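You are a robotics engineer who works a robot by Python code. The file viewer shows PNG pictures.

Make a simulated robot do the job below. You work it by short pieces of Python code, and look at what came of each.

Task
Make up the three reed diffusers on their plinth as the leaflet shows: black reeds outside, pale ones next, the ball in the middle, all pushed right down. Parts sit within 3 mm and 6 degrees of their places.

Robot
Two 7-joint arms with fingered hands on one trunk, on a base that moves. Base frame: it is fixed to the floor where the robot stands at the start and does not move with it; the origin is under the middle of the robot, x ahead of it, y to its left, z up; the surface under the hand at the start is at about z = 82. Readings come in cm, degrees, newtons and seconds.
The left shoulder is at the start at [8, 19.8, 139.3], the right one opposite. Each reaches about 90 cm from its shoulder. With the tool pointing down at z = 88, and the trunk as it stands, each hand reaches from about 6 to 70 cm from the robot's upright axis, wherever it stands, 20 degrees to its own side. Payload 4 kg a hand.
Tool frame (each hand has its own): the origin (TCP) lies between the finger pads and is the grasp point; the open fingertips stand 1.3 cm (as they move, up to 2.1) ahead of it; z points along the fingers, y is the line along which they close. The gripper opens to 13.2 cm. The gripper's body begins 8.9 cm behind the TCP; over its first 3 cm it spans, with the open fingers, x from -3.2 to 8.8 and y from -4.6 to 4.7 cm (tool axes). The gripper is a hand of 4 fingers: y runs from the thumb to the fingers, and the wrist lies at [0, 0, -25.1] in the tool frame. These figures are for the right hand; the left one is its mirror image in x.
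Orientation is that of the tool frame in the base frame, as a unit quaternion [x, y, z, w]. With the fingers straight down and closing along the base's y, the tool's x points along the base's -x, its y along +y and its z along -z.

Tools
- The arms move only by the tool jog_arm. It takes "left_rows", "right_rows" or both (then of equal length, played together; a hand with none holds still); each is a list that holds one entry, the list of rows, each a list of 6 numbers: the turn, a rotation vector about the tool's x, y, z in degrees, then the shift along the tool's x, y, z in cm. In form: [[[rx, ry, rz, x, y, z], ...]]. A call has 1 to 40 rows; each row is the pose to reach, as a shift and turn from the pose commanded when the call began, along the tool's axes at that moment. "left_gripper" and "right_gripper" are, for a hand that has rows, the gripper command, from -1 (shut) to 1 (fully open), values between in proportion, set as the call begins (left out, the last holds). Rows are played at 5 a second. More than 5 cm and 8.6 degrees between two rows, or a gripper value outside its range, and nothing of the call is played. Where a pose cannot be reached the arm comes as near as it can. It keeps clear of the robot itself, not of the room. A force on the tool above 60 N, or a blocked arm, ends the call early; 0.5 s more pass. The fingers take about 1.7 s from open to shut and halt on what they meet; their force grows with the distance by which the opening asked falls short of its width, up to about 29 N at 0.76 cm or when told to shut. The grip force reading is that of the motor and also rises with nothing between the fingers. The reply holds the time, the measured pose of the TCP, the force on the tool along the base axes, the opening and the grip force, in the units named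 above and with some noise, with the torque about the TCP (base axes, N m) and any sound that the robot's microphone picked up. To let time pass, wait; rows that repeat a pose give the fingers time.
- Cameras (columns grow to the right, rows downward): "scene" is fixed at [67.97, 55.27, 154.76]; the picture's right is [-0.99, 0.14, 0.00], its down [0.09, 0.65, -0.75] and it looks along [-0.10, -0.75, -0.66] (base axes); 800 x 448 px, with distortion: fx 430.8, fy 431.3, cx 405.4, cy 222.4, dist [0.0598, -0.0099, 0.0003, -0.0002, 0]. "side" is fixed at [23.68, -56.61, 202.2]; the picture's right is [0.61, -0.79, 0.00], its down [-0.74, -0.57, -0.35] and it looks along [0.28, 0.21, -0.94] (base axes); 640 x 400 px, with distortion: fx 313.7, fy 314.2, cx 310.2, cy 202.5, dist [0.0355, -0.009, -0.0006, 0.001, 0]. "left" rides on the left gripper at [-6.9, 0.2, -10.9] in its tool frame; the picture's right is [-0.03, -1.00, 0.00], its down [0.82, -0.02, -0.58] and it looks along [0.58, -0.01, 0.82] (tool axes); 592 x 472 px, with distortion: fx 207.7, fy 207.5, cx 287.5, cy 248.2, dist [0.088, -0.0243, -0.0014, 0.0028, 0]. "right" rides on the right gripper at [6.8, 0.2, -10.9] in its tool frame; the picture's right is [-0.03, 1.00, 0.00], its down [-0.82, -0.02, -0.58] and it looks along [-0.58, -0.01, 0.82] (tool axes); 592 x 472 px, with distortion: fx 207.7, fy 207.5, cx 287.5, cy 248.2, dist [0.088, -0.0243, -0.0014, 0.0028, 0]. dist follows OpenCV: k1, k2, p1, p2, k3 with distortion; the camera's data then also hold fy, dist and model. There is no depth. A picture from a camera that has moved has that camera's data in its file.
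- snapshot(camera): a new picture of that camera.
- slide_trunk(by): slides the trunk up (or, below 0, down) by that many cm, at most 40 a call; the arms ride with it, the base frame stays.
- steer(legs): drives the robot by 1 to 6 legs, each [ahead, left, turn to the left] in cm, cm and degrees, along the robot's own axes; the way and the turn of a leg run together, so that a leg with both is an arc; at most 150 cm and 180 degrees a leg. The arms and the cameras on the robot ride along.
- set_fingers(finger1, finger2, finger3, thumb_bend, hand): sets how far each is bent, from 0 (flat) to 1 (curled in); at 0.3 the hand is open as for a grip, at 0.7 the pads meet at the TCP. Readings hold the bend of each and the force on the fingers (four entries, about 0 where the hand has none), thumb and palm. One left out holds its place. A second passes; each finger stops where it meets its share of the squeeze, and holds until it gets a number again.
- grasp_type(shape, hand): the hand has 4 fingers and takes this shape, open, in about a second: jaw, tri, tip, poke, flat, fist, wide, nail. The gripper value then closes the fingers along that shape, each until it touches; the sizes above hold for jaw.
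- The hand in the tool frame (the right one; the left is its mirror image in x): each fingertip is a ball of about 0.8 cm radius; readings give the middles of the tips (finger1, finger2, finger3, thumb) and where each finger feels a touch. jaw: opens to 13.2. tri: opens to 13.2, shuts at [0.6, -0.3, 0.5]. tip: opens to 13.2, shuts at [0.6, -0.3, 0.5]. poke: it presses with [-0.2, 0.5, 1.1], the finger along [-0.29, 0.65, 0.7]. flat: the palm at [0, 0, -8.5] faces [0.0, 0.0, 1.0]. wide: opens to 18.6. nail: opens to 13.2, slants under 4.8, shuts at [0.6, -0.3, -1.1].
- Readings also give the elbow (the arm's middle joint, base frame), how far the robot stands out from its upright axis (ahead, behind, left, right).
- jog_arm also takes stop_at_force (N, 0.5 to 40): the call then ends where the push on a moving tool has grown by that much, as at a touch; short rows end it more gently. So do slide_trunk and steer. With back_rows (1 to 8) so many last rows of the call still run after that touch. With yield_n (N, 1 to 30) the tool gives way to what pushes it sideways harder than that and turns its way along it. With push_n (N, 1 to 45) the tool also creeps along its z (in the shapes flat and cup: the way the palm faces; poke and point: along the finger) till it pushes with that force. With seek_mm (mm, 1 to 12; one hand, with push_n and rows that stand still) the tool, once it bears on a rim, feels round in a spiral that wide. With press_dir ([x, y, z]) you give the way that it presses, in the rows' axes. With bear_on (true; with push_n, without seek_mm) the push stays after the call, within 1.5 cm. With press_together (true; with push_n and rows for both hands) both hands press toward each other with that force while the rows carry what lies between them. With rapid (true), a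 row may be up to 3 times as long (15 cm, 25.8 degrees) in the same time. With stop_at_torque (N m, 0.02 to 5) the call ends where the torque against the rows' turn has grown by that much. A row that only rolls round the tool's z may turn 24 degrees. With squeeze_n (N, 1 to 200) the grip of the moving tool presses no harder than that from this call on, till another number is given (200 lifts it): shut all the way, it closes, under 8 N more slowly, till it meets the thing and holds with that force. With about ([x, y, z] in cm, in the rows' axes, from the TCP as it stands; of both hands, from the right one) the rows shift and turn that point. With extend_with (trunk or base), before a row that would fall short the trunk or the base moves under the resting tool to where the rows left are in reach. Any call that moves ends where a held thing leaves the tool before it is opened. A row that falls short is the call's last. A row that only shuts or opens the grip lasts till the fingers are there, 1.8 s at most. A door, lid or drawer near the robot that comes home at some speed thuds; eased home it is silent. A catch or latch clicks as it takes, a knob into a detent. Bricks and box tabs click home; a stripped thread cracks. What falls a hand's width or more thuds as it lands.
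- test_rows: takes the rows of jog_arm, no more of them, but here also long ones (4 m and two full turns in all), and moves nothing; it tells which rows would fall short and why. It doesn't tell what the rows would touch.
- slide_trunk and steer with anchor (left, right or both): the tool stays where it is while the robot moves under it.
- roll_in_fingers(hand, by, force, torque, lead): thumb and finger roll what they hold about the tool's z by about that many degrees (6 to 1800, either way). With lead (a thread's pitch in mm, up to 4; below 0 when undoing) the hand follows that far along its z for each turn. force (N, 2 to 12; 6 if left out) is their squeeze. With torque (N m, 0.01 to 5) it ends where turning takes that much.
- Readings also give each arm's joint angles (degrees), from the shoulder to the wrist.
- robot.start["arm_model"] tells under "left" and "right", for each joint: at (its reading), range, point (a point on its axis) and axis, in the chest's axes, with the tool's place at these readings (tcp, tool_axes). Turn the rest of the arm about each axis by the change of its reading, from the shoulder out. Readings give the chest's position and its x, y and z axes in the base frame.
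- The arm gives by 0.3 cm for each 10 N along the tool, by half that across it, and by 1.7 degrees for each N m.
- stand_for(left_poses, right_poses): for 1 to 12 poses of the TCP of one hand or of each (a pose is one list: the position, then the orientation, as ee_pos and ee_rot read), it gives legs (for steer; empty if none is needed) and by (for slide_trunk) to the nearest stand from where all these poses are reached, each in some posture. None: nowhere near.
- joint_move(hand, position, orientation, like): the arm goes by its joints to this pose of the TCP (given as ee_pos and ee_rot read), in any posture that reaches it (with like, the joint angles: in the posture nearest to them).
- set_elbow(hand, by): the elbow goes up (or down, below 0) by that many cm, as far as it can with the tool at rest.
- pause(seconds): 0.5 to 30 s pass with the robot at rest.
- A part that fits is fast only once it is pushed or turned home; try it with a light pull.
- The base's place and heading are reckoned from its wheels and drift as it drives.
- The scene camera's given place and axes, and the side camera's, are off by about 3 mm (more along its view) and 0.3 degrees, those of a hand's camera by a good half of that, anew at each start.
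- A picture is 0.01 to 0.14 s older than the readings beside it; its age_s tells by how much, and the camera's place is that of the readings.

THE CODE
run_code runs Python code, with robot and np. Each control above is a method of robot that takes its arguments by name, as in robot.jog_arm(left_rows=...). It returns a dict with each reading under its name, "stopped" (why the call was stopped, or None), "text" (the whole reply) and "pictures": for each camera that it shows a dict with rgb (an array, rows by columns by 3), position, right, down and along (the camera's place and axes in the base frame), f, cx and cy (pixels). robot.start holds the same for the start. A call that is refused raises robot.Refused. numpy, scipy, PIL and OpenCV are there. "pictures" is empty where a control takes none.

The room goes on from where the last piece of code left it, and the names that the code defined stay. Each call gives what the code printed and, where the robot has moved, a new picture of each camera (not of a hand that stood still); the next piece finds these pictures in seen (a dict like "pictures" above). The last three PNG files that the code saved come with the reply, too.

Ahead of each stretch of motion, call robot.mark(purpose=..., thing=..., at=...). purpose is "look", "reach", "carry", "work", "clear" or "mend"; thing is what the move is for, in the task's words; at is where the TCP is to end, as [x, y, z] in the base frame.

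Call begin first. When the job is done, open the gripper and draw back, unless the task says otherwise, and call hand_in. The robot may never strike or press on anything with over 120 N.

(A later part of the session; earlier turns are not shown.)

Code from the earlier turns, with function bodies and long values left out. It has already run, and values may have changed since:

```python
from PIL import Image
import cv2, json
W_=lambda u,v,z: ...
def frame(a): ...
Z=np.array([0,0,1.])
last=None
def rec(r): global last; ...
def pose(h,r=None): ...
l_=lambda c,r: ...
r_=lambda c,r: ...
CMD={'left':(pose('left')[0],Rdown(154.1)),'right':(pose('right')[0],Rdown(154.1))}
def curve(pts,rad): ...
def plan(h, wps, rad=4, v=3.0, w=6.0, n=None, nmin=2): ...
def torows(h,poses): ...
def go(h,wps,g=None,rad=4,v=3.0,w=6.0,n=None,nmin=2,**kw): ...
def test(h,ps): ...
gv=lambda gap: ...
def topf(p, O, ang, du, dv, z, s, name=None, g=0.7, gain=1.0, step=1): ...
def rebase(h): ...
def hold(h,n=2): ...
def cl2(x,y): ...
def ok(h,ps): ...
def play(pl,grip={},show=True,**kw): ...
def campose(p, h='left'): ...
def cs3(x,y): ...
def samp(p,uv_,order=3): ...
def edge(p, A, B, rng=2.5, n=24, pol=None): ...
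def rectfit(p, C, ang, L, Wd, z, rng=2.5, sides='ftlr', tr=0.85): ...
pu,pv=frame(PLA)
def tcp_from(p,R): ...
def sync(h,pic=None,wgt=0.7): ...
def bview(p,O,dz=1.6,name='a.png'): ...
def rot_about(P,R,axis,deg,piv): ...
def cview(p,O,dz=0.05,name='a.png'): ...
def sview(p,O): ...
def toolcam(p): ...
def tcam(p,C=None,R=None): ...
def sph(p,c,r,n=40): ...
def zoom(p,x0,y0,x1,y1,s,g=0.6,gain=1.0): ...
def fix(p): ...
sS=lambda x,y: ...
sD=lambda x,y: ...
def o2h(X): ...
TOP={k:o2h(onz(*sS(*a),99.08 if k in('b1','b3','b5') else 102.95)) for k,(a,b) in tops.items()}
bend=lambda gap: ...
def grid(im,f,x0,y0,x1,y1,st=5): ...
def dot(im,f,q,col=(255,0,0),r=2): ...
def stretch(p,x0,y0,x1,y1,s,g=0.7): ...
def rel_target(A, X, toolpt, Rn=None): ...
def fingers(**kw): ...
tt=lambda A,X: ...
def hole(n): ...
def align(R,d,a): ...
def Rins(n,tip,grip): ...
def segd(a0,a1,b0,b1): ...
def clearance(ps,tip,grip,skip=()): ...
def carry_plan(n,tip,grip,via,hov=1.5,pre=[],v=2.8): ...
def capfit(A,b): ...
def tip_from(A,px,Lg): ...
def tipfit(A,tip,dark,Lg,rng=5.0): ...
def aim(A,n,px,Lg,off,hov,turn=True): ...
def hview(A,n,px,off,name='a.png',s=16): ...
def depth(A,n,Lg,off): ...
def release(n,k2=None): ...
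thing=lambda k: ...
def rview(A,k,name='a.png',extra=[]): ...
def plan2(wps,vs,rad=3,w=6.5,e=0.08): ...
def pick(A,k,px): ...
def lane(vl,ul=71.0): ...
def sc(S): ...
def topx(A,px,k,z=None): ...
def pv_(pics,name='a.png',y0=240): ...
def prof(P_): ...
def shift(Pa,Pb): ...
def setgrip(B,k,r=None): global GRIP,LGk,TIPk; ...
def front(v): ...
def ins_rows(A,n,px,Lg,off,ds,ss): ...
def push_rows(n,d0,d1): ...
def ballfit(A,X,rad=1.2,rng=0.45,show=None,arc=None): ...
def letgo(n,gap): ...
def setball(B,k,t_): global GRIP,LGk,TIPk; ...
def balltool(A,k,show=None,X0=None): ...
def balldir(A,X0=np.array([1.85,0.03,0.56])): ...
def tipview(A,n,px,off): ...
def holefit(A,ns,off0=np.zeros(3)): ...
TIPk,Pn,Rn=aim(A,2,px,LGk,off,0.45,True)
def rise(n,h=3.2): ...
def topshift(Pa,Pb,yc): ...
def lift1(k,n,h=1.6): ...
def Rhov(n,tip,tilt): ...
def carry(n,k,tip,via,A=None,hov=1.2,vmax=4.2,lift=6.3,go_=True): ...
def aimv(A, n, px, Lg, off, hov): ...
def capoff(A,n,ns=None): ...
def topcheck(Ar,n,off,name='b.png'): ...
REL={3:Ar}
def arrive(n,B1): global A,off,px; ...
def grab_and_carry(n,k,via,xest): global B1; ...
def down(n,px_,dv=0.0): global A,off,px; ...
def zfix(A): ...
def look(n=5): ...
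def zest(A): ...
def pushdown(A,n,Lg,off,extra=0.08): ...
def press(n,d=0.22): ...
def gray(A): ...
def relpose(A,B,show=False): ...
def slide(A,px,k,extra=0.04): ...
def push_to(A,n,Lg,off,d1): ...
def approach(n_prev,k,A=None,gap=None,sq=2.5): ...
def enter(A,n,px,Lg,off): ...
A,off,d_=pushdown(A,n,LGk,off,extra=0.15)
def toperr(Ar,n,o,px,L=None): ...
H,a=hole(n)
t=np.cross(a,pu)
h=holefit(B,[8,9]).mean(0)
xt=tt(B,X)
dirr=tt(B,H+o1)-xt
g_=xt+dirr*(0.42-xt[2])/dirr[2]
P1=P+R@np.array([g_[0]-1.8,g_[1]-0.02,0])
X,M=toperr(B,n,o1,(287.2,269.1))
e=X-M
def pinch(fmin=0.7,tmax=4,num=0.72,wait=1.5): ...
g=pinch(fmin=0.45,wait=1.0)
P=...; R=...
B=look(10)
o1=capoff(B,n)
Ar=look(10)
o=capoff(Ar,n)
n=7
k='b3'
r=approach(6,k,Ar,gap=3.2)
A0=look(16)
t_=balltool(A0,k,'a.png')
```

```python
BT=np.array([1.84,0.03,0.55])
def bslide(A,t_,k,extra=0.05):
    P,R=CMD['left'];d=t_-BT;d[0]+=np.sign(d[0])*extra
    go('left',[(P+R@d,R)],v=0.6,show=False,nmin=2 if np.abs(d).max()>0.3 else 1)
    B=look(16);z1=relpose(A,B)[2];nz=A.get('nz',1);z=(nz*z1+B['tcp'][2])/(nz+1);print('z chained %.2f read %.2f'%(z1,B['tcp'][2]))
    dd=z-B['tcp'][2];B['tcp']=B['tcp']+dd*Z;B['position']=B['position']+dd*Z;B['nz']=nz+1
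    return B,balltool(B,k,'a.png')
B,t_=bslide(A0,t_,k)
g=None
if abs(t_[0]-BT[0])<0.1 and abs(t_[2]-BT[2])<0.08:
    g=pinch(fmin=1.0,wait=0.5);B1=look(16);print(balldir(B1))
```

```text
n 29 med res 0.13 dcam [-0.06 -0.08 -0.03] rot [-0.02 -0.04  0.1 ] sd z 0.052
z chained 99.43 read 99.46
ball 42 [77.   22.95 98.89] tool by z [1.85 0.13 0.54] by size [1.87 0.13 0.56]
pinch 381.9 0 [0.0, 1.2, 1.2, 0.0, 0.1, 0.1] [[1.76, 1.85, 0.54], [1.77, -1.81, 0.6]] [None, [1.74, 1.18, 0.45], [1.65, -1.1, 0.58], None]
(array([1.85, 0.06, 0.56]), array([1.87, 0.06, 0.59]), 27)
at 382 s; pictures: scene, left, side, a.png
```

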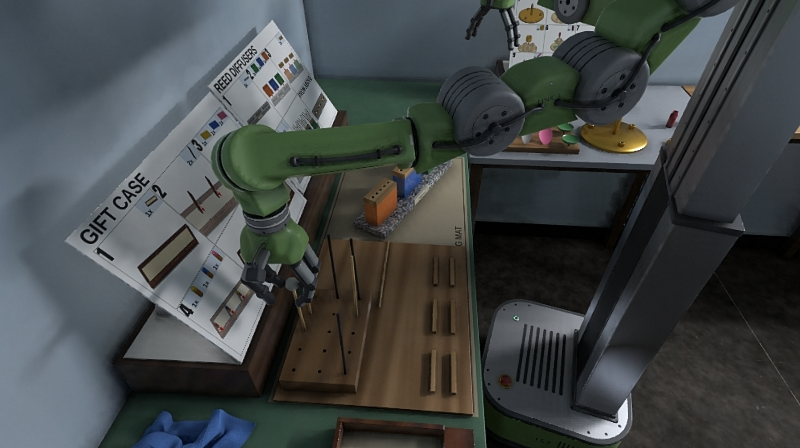

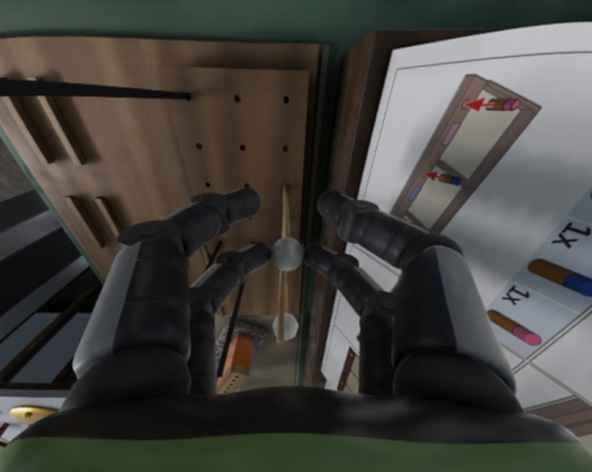

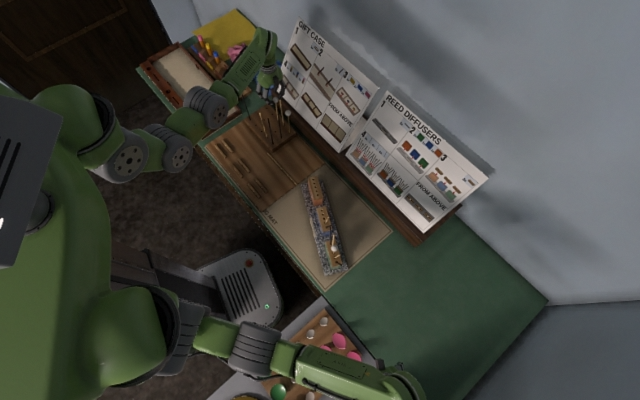

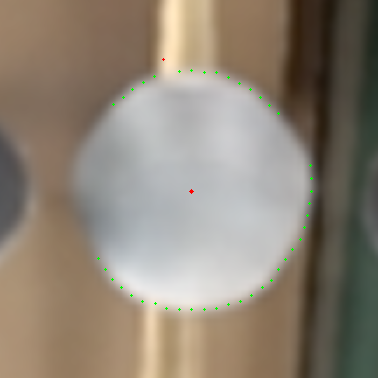

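```python
t_=balltool(B1,k);setball(B1,k,t_);LGk=16.03
r=lift1(k,n);B2=look(16);print(balldir(B1),balldir(B2))
```

```text
ball 27 [77.06 22.94 98.89] tool by z [1.86 0.06 0.58] by size [1.87 0.06 0.59]
grip [1.87 0.06 0.59] tip [ 1.71  0.17 16.58]
383.5 None [0.0, 1.3, 1.3, 0.1, 0.0, 0.0] [None, [1.79, 1.24, 0.53], [1.77, -1.05, 0.61], None]
(array([1.85, 0.06, 0.56]), array([1.87, 0.06, 0.59]), 27) (array([1.81, 0.08, 0.56]), array([1.86, 0.08, 0.63]), 28)
at 383 s; pictures: scene, left, side
```

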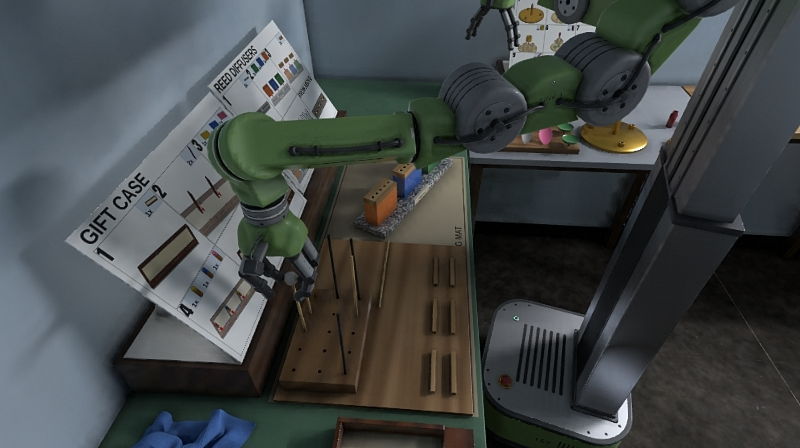

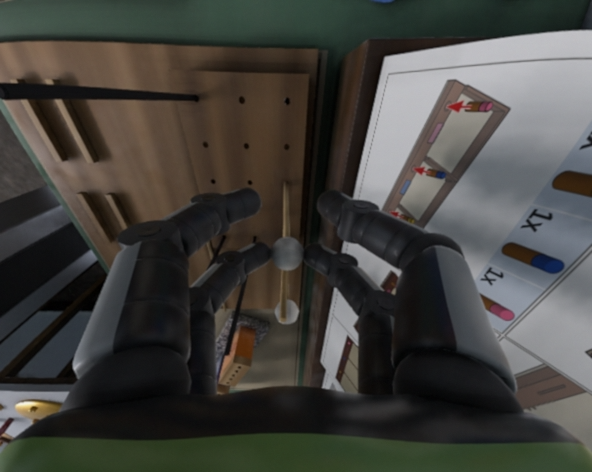

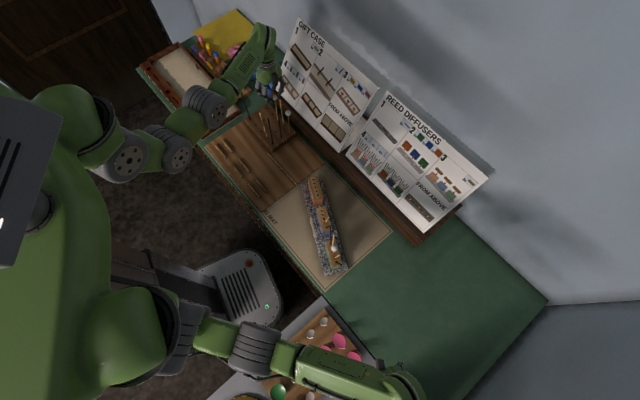

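```python
r=rec(robot.pause(seconds=2));print(r['left_finger forces'],r.get('left_touch'));B3=look(24);print(balldir(B2),balldir(B3))
ims=[]
for P_ in [B1,B2,B3]:
    im,f=stretch(P_,266,232,310,276,8,0.7);ims.append(im)
Image.fromarray(np.hstack(ims)).save('a.png')
a_,b_=[np.float32(np.asarray(P_['rgb']).mean(2)[234:274,268:308]) for P_ in (B2,B3)]
cc,Wm=cv2.findTransformECC(a_,b_,np.eye(2,3,dtype=np.float32),cv2.MOTION_TRANSLATION,(3,100,1e-6),None,1);print(cc,Wm[:,2])
```

```text
[0.1, 1.3, 1.4, 0.1, 0.0, 0.1] [None, [1.84, 1.19, 0.63], [1.64, -1.06, 0.61], None]
(array([1.81, 0.08, 0.56]), array([1.86, 0.08, 0.63]), 28) (array([1.81, 0.07, 0.56]), array([1.86, 0.07, 0.64]), 27)
0.9987672277977836 [-0.11  0.02]
at 385 s; pictures: scene, side, a.png
```

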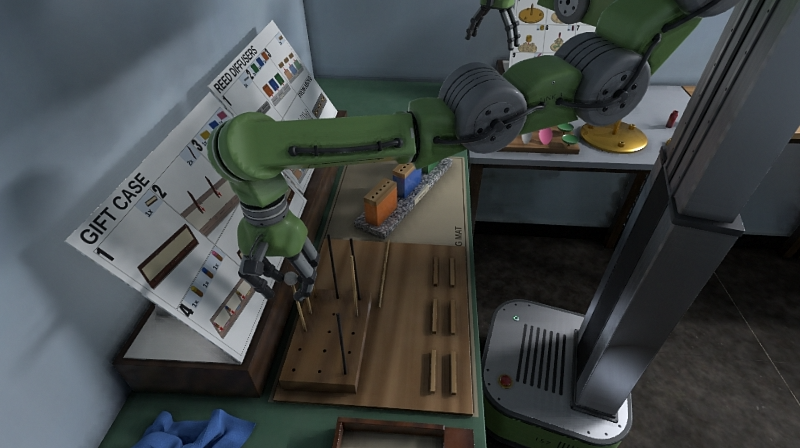

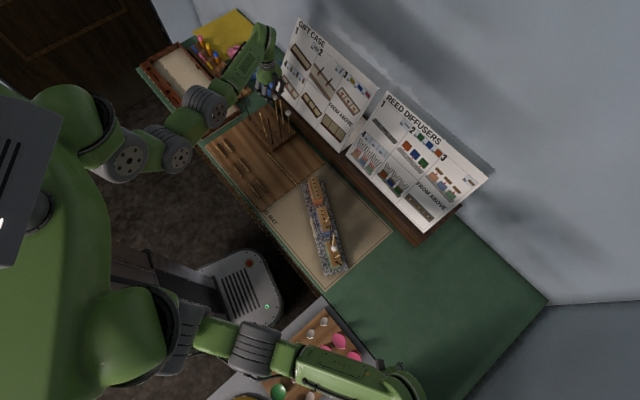

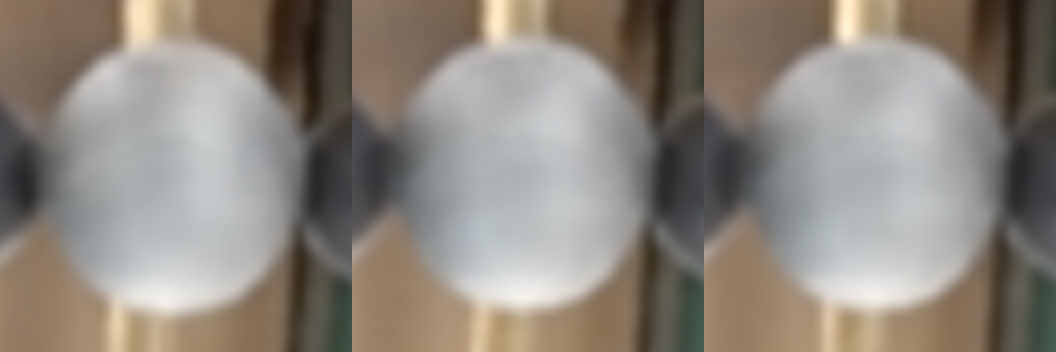

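```python
GRIP=np.array([1.84,0.07,0.6]);TIPk=TIPk+[0,0,0.02]
via=[(W_(73.5,23.6,88.9),2.0),(W_(67.8,24.0,89.8),2.6),(W_(64.3,20.5,90.3),2.8),(W_(64.3,12,91),3.8),(W_(67,0,93.8),4.2)]
r=carry(n,k,TIPk,via,B3,lift=4.7)
if r is not None: arrive(n,B3)
```

```text
26 {'caps': 1.2, 6: 1.54, 'f2': 2.88, 'f1': 3.28}
left t 391.7 stop None P [ 56.63 -36.99 109.6 ] xang -127.0 z [-0.0009, -0.0116, -0.9999] F [0.6, -0.4, -0.4] gap 3.25 grip 1.4 q [-21.3, 3.6, 72.4, 37.3, 120.2, 148.1, -49.9]
   err [ 0.42 -0.19  0.11] [-0.09  0.07  0.53]
    ['left_touch: [-, [1.81, 1.26, 0.63], [1.75, -1.1, 0.63], -]']
[0.0, 1.1, 1.1, 0.0, 0.0, 0.0] [None, [1.81, 1.26, 0.63], [1.75, -1.1, 0.63], None]
edges u 0.05 far 0.05 near [0.14 0.12 0.16]
holes [8, 9] [[-0.01, 0.01], [-0.0, 0.01]]
off 0.06 0.04
pred tip px [286.45 178.47]
(array([1.77, 0.09, 0.56]), array([1.84, 0.09, 0.65]), 25)
at 392 s; pictures: scene, left, side, a.png, c.png
```

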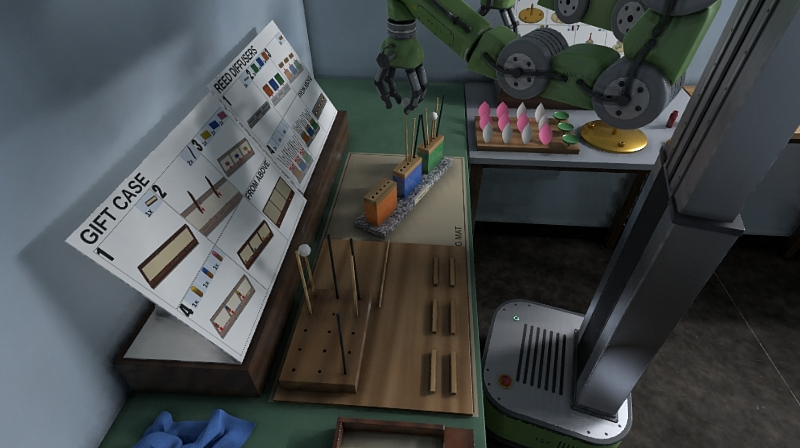

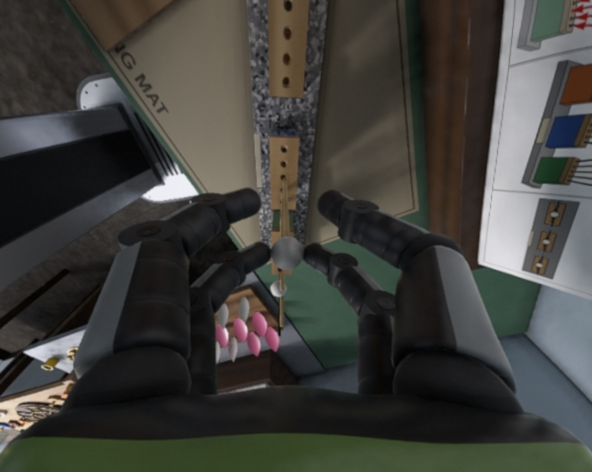

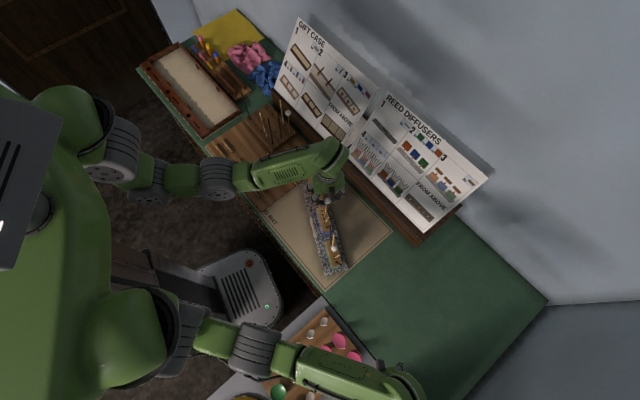

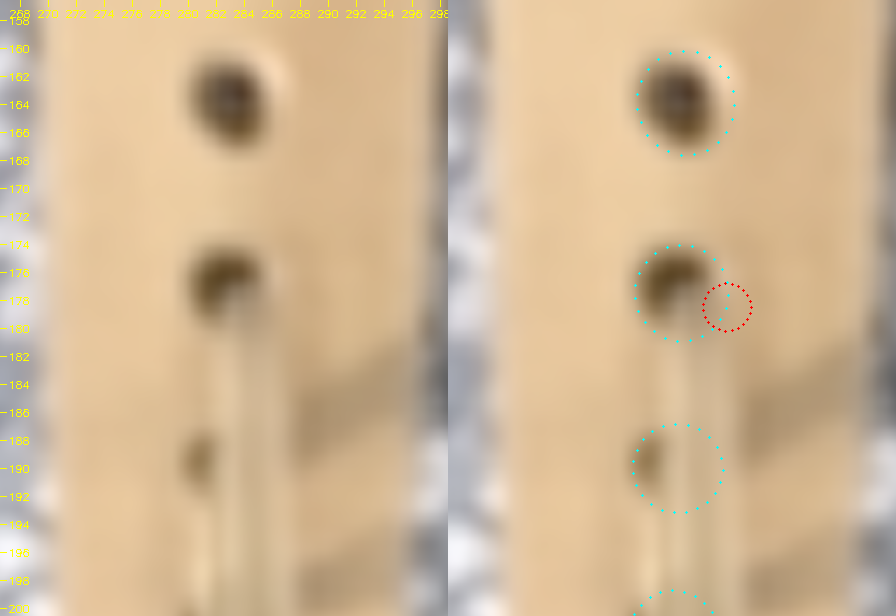

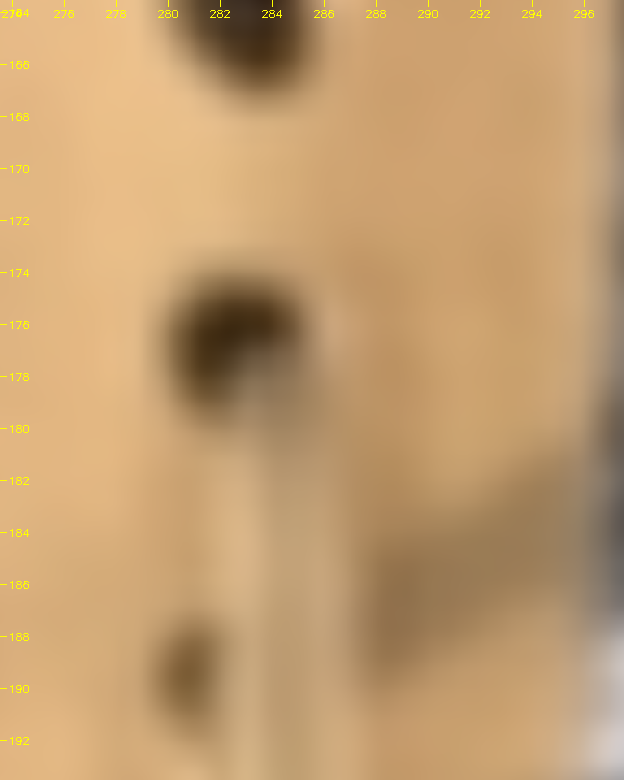

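```python
GRIP=np.array([1.83,0.09,0.64])
down(n,(284.2,178.4));print(balldir(A))
```

```text
tip tool [ 1.73  0.46 16.67] height 1.22 lateral u 0.12 v 0.26 tilt u 0.9 v 0.1
[0.0, 1.2, 1.2, 0.0, 0.0, 0.0] [None, [1.72, 1.22, 0.59], [1.82, -1.09, 0.6], None]
edges u 0.10 far 0.04 near [0.14 0.11 0.1 ]
holes [8, 9] [[0.05, 0.02], [0.04, 0.0]]
off 0.11 0.04
tip tool [ 1.73  0.46 16.67] height 0.48 lateral u 0.05 v -0.08 tilt u 1.0 v 0.1
(array([1.77, 0.11, 0.56]), array([1.86, 0.11, 0.68]), 22)
at 393 s; pictures: scene, left, side, a.png, c.png
```

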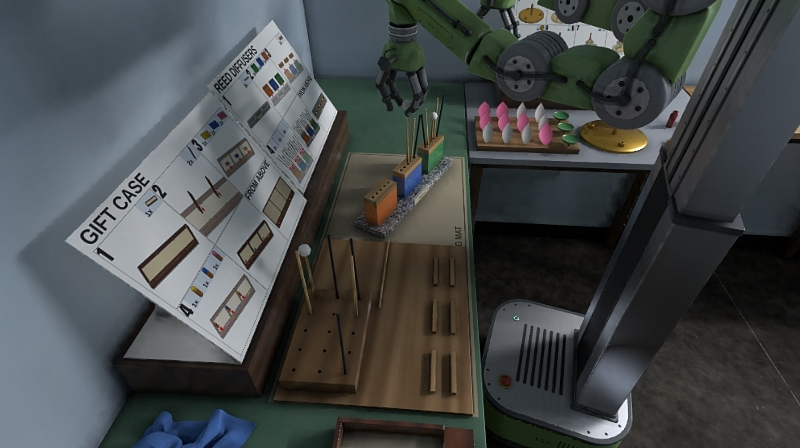

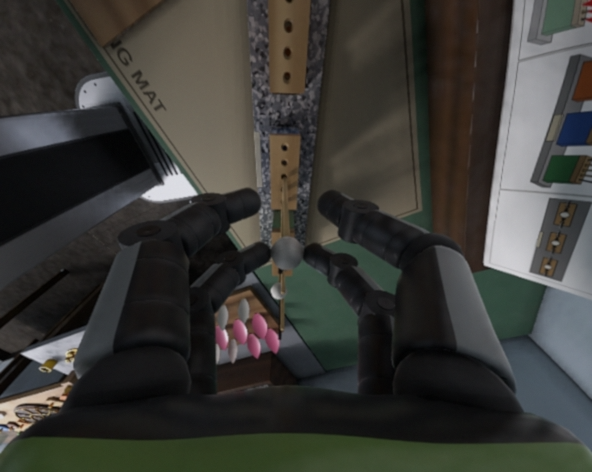

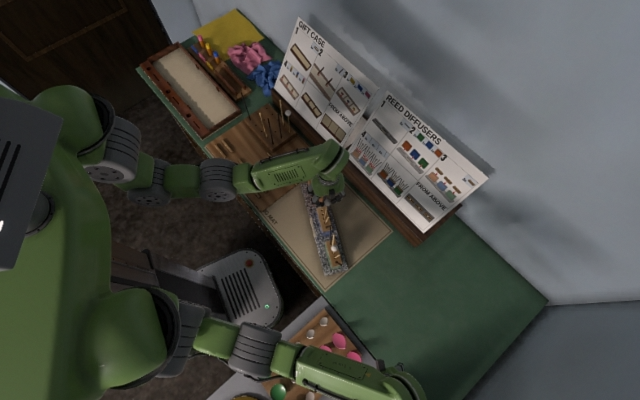

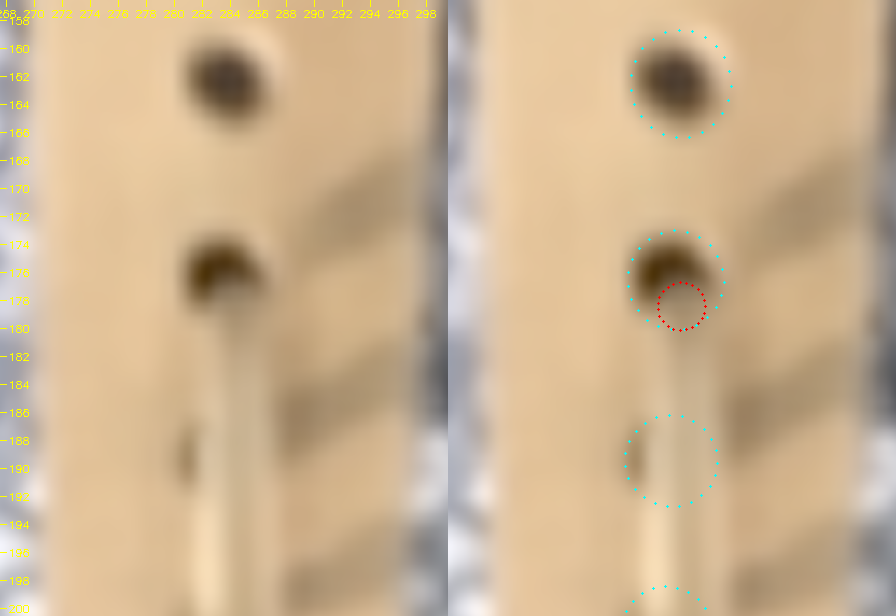

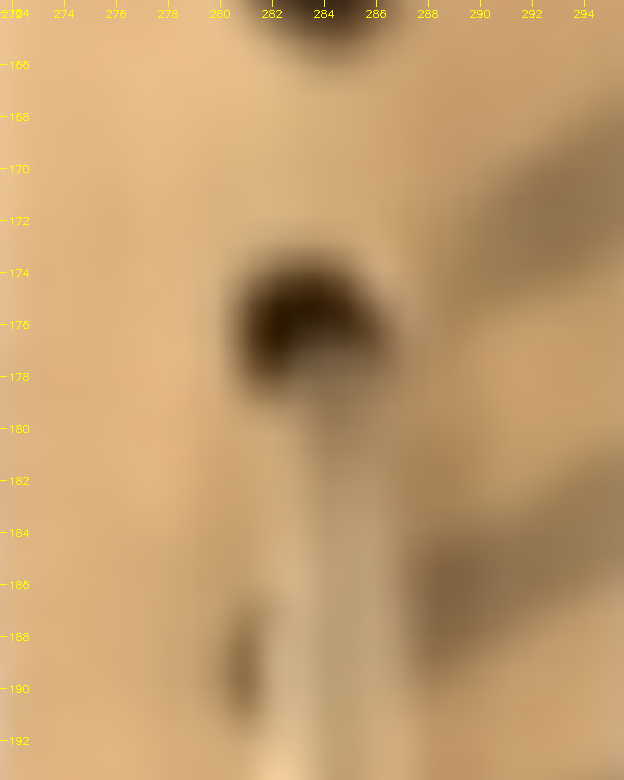

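```python
px=np.array([284.2,178.2])
Aprev=A;A,off=enter(A,n,px,LGk,off);print(balldir(A))
```

```text
None [0.0, 1.2, 1.2, 0.1, 0.0, 0.1] [None, [1.78, 1.2, 0.63], [1.87, -1.16, 0.62], None]
edges u 0.04 far 0.13 near [0.16 0.15 0.18]
holes [8, 9] [[-0.03, 0.05], [-0.06, 0.06]]
off 0.03 0.08
depth 1.80 grip lateral u -0.14 t -0.04
(array([1.77, 0.11, 0.56]), array([1.84, 0.11, 0.65]), 28)
at 395 s; pictures: scene, left, side, a.png
```

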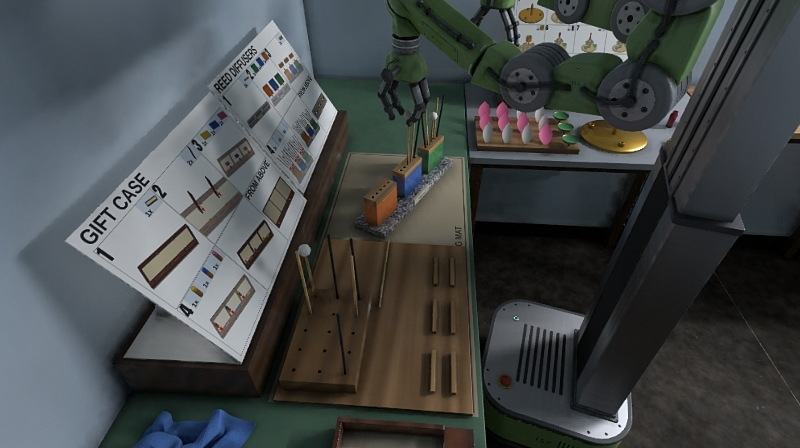

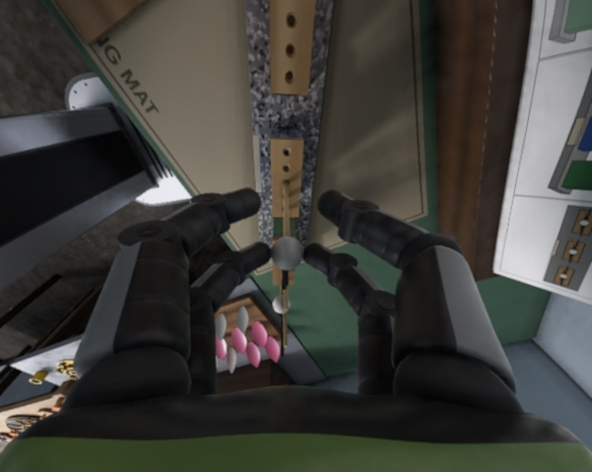

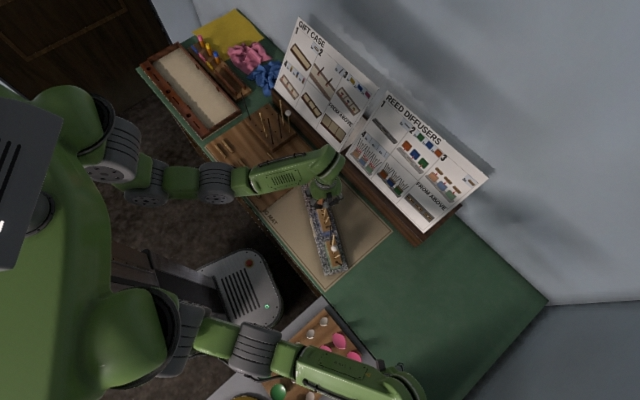

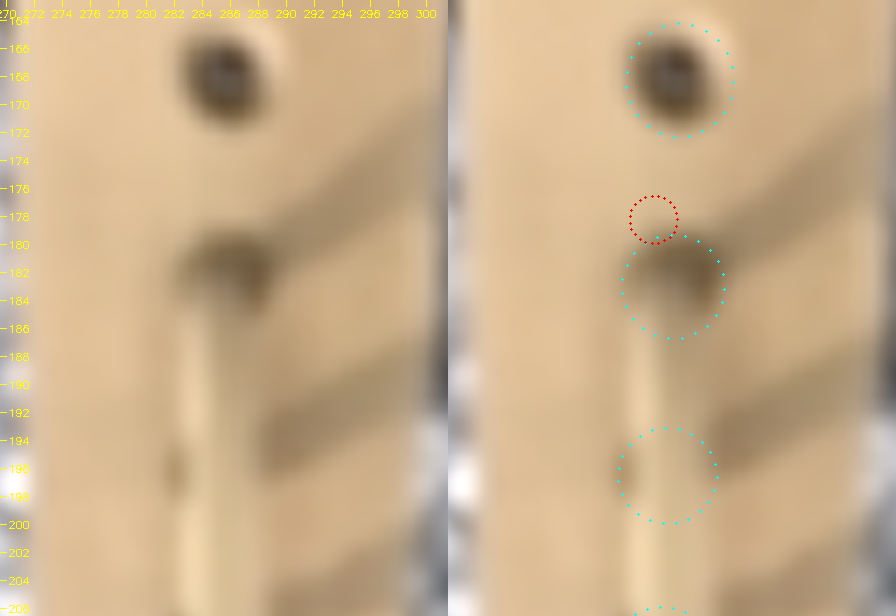

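```python
Aprev=A;A,off,d_=pushdown(A,n,LGk,off+0.04*pu,extra=-0.03);print(balldir(A))
```

```text
None [0.0, 1.1, 1.0, 0.1, 0.1, 0.0] [None, [1.76, 1.22, 0.54], [1.82, -1.18, 0.74], None] [0.1, 0.7, -0.5]
edges u -0.07 far -0.17 near [0.13 0.13 0.12]
holes [8, 9] [[-0.07, 0.01], [-0.08, 0.04]]
off -0.04 0.05
depth 8.18 grip lateral u 0.35 t 0.13
(array([1.77, 0.07, 0.56]), array([1.86, 0.06, 0.68]), 38)
at 398 s; pictures: scene, left, side
```

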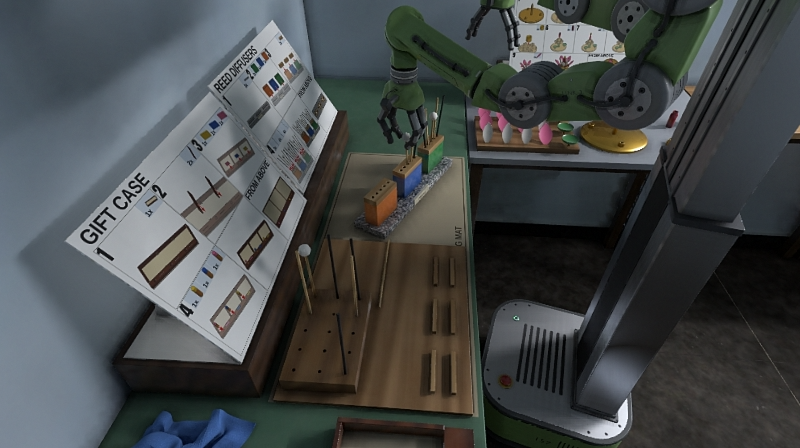

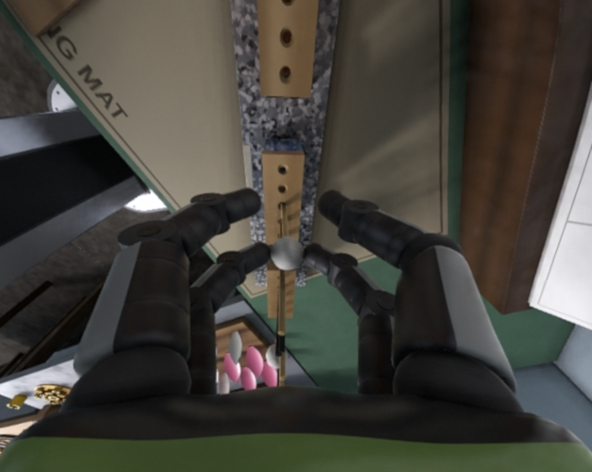

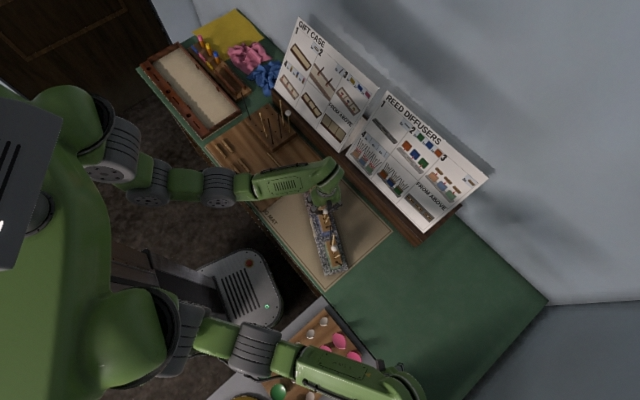

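```python
def center(A,n,off,dz,gain=0.9):
    H,a=hole(n);G=A['tcp']+A['R']@GRIP;D=H+off-G;lat=D-(D@a)*a;P,R=CMD['left']
    r=play({'left':[(P+0.6*gain*lat-0.3*dz*a,R),(P+gain*lat-dz*a,R)]},show=False);print(r['stopped'],r['left_finger forces'],r.get('left_touch'))
    A2_=look(12);o=capoff(A2_,n);depth(A2_,n,LGk,o);return A2_,o
GRIP=np.array([1.85,0.07,0.66])
A,off=center(A,n,off,0.1);print(balldir(A))
```

```text
None [0.0, 1.2, 1.3, 0.1, 0.0, 0.0] [None, [1.66, 1.21, 0.63], [1.85, -1.12, 0.63], None]
edges u 0.02 far 0.29 near [0.04 0.06 0.03]
holes [8, 9] [[-0.05, -0.07], [-0.07, -0.05]]
off 0.01 -0.03
depth 8.23 grip lateral u -0.10 t -0.03
(array([1.76, 0.06, 0.56]), array([1.83, 0.06, 0.66]), 34)
at 399 s; pictures: scene, left, side
```

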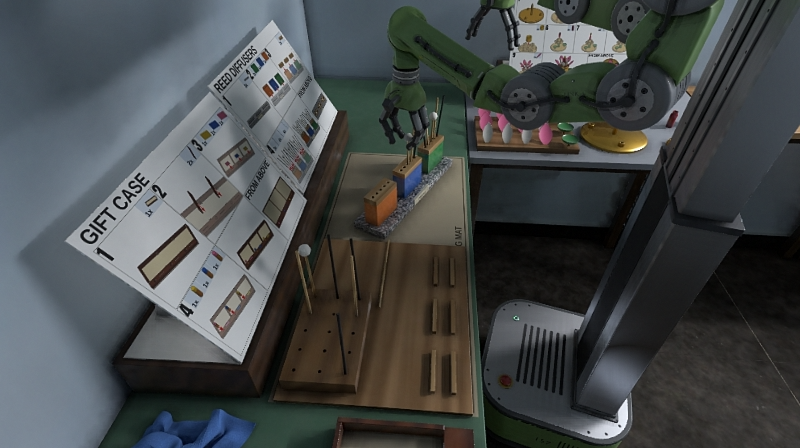

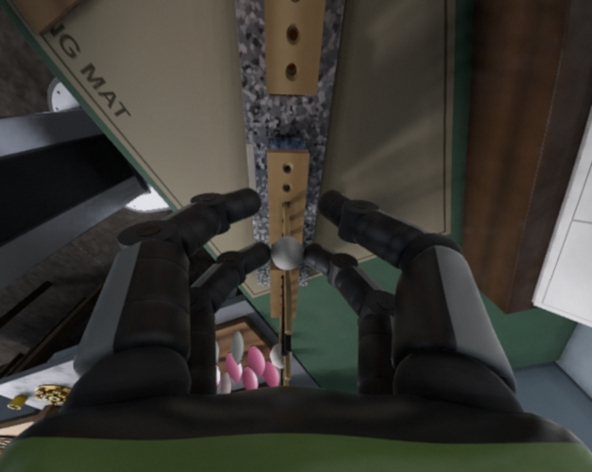

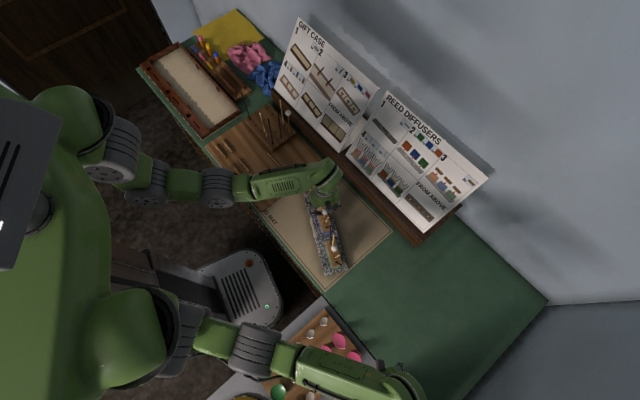

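```python
def ballcheck(Ar,n):
    o=capoff(Ar,n);C,w,al,ni=ballfit(Ar,hole(n)[0]+o+7.7*Z,1.15);X=C+w*1.15/np.sin(al);e=X-hole(n)[0]-o;print('ball rest',ni,'u %.2f v %.2f h %.2f'%(e@pu,e@pv,e[2]));return e
e0=ballcheck(A,n)
letgo(n,3.3);Ar=look(16);e=ballcheck(Ar,n);REL[n]=Ar
if np.hypot(e@pu,e@pv)<0.36 and abs(e[2]-7.68)<0.2:
    CMD['left']=(0.5*(Ar['tcp']+pose('left')[0]),CMD['left'][1])
    rise(n)
    n=8;k='f2';XP=1.79
    r=approach(7,k)
    A0=look(10);rview(A0,k);print(A0['tcp'],last['left_fingertips'],last.get('left_touch'))
```

```text
edges u 0.02 far 0.29 near [0.04 0.06 0.03]
holes [8, 9] [[-0.05, -0.07], [-0.07, -0.05]]
off 0.01 -0.03
ball rest 34 u -0.09 v -0.01 h 7.80
let go 399.6 3.31 [0.0, 0.0, 0.0, 0.0, 0.1, 0.0] None
edges u 0.03 far -0.06 near [0.04 0.06 0.04]
holes [8, 9] [[-0.04, -0.06], [-0.05, -0.05]]
off 0.02 -0.02
ball rest 45 u 0.03 v -0.11 h 7.73
left t 405.2 stop None P [ 71.03   5.06 102.18] xang -102.1 z [0.0013, -0.0016, -1.0] F [-0.6, 0.5, -0.4] gap 1.47 grip 0.0 q [33.9, 0.3, 65.6, 39.3, 131.2, 132.9, -69.0]
   err [-0.26  0.39 -0.08] [-0.09 -0.07  0.31]
top px [288.29 261.51]
[ 71.08   5.06 102.22] [[-1.93, 1.57, 0.42], [1.79, 1.62, 0.65], [1.81, -1.55, 0.51], [-1.88, -1.62, 0.6]] None
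at 405 s; pictures: scene, left, side, a.png
```

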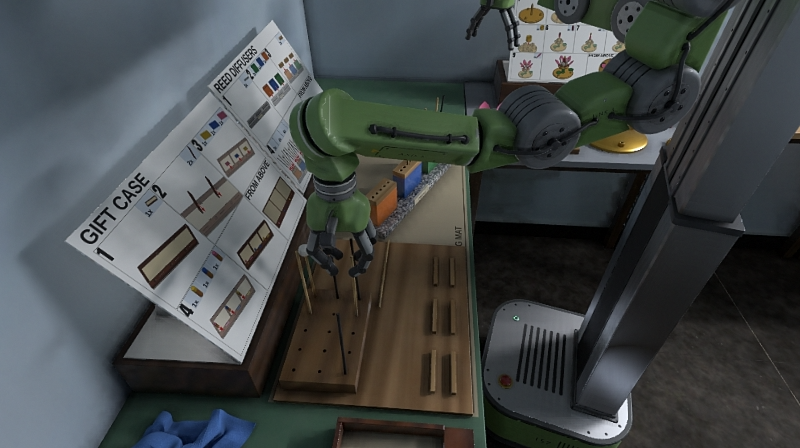

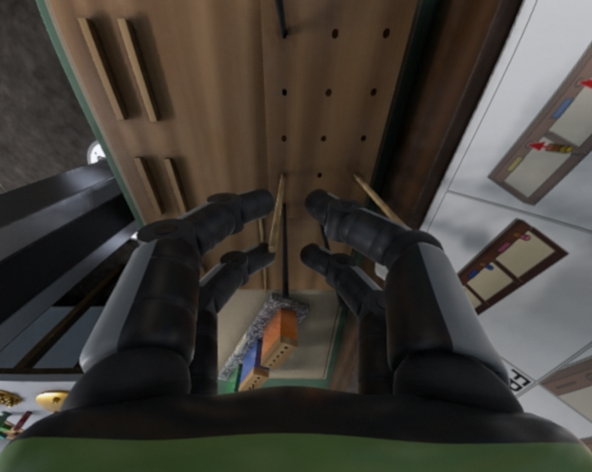

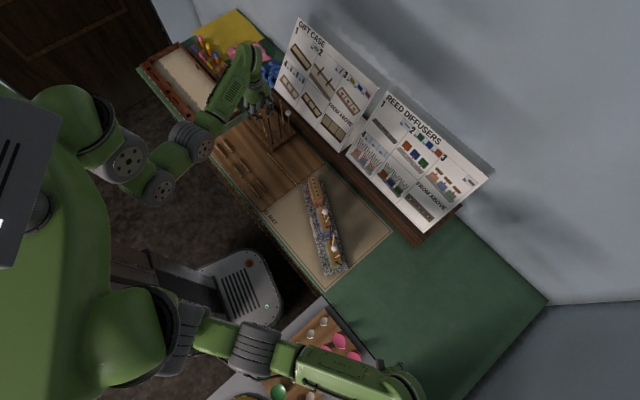

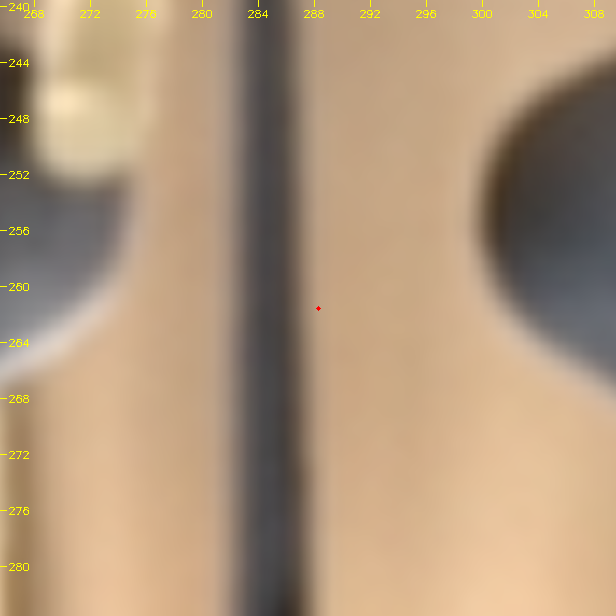

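```python
B=slide(A0,(271.8,249.6),k,extra=0.04);print(last.get('left_touch'))
```

```text
top in tool [ 0.64  0.99 -0.69] at pinch [0.67 0.95 0.45] z 102.22
n 37 med res 0.08 dcam [-0.03  0.1   0.01] rot [ 0.07 -0.08 -0.13] sd z 0.021
z chained 102.26 read 102.27
z 102.27 target px [287.57 263.97]
None
at 406 s; pictures: scene, left, side, a.png
```

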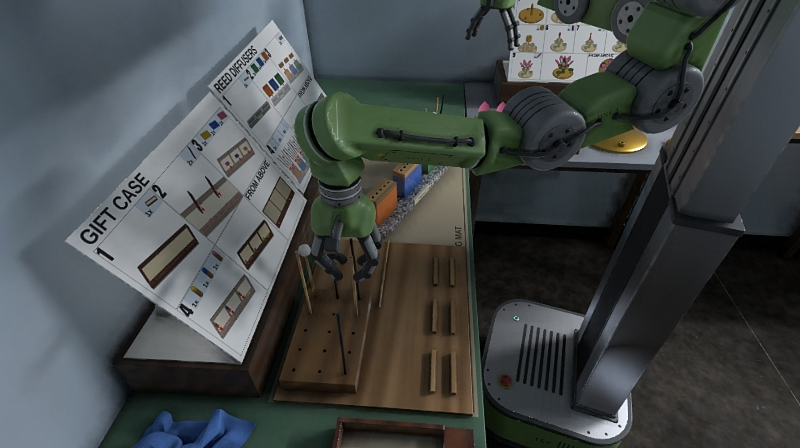

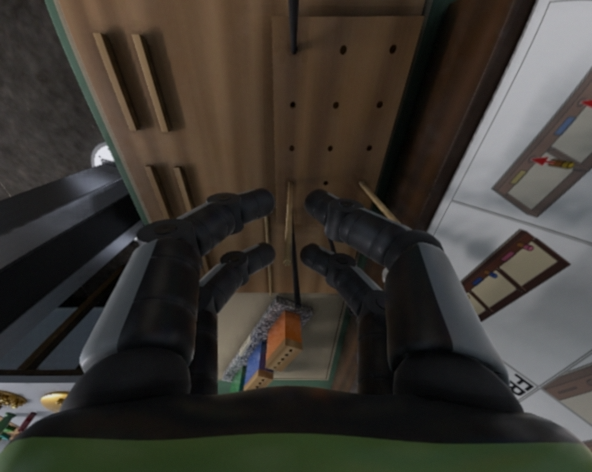

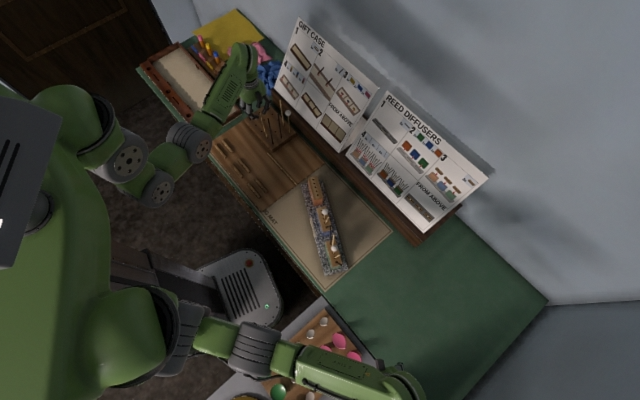

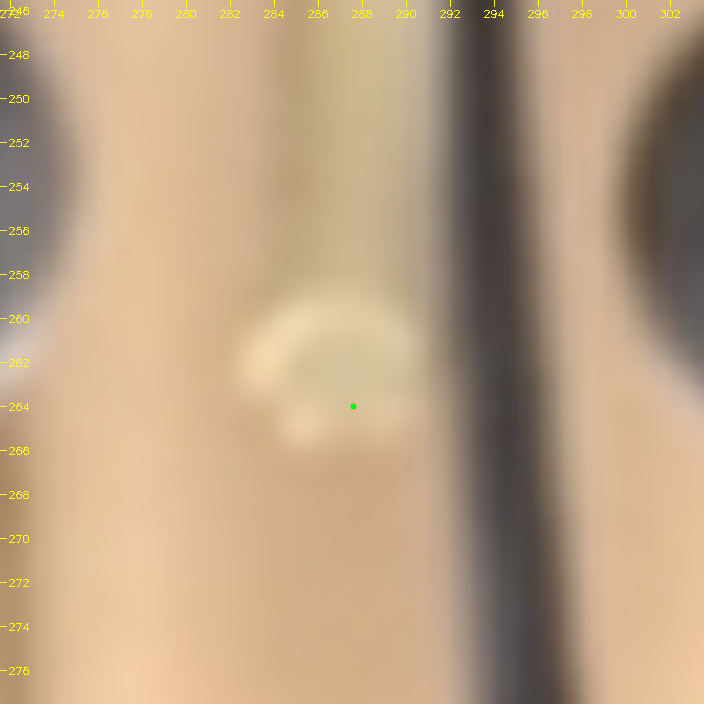

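```python
B=slide(B,(286.9,262.5),k,extra=0.0)
```

```text
top in tool [ 1.64  0.07 -0.64] at pinch [1.66 0.03 0.45] z 102.27
n 68 med res 0.16 dcam [-0.05 -0.1  -0.02] rot [ 0.03 -0.06  0.2 ] sd z 0.023
z chained 102.34 read 102.36
z 102.34 target px [287.57 263.3 ]
at 407 s; pictures: scene, side, a.png
```

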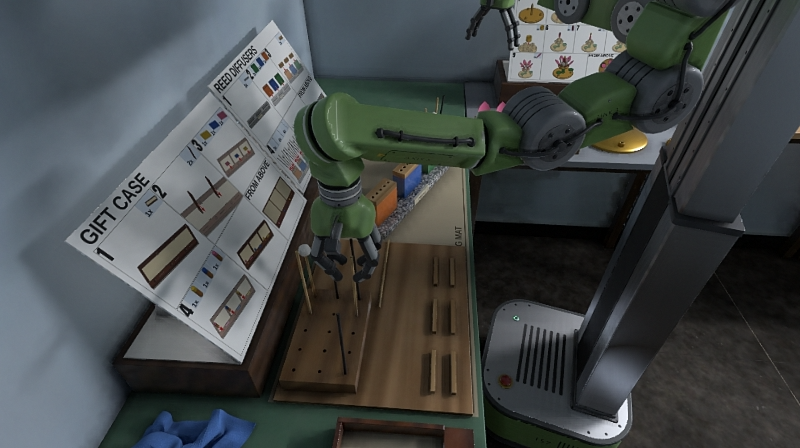

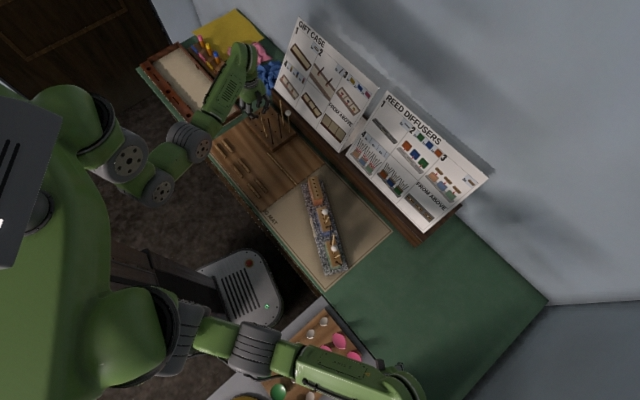

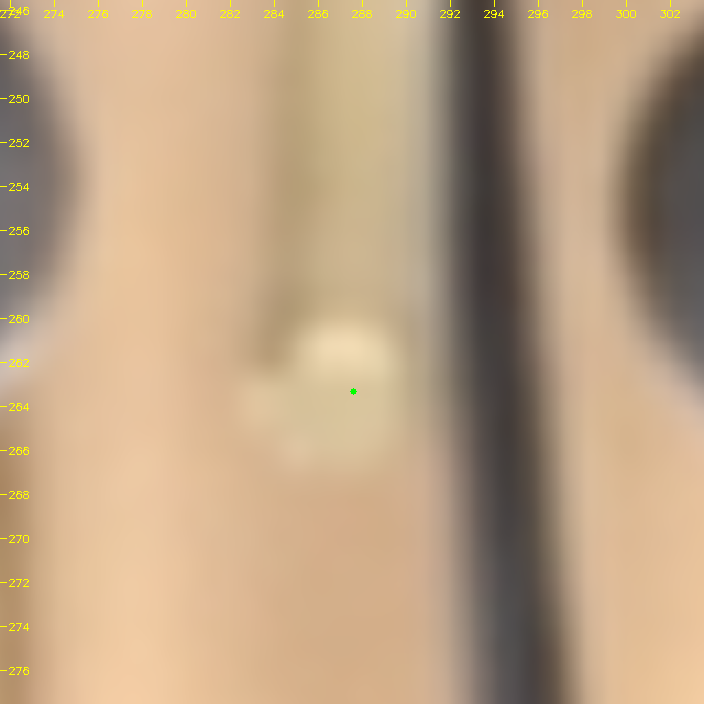

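```python
def grab_and_carry(n,k,via,xest):
    global B1
    g=pinch();B1=look(10)
    if g is None or min(last['left_finger forces'][1:3])<0.6: print('NO TOUCH / WEAK');pv_([B,B1],y0=244);return
    x=0.55*g[0]+0.45*xest;print('x %.3f'%x)
    if abs(x-1.8)>0.075 or abs(g[0]-1.8)>0.13: print('OFF CENTRE');pv_([B,B1],y0=244);return
    setgrip(B1,k);GRIP[0]=x;TIPk[1]=0
    r=carry(n,k,TIPk,via,B1)
    if r is not None: arrive(n,B1)
t_,g_=topx(B,(286.7,263.5),k)
via=[(W_(64.5,18.3,90.0),2.0),(W_(64.3,11,91),3.6),(W_(67,0,93.8),4.2)]
grab_and_carry(n,k,via,g_[0])
```

```text
top in tool [ 1.79  0.07 -0.57] at pinch [1.81 0.04 0.45] z 102.34
pinch 409.6 0 [0.0, 1.2, 1.2, 0.0, 0.1, 0.1] [[1.84, 0.97, 0.37], [1.76, -0.89, 0.46]] [None, [1.91, 0.22, 0.32], [1.81, -0.34, 0.36], None]
x 1.838
grip [1.86 0.02 0.46] LG 19.02 tip [ 2.27 -0.6  19.47]
22 {7: 0.8, 'caps': 1.2, 'f1': 3.13, 6: 3.24}
left t 414.8 stop None P [ 58.1  -34.64 112.1 ] xang -127.4 z [-0.0242, -0.0187, -0.9995] F [-0.5, -0.8, -0.1] gap 1.72 grip 1.5 q [-17.4, 3.1, 82.2, 27.8, 120.8, 149.1, -54.4]
   err [ 0.27 -0.02 -0.19] [0.24 0.31 0.16]
    ['left_touch: [-, [1.92, 0.24, 0.36], [1.78, -0.3, 0.44], -]']
[0.0, 1.1, 1.1, 0.1, 0.1, 0.0] [None, [1.92, 0.24, 0.36], [1.78, -0.3, 0.44], None]
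edges u 0.09 far -0.45 near [0.05 0.06 0.05]
holes [9] [[0.03, -0.05]]
off 0.09 -0.02
pred tip px [287.65 176.21]
at 415 s; pictures: scene, left, side, a.png, c.png, b.png
```

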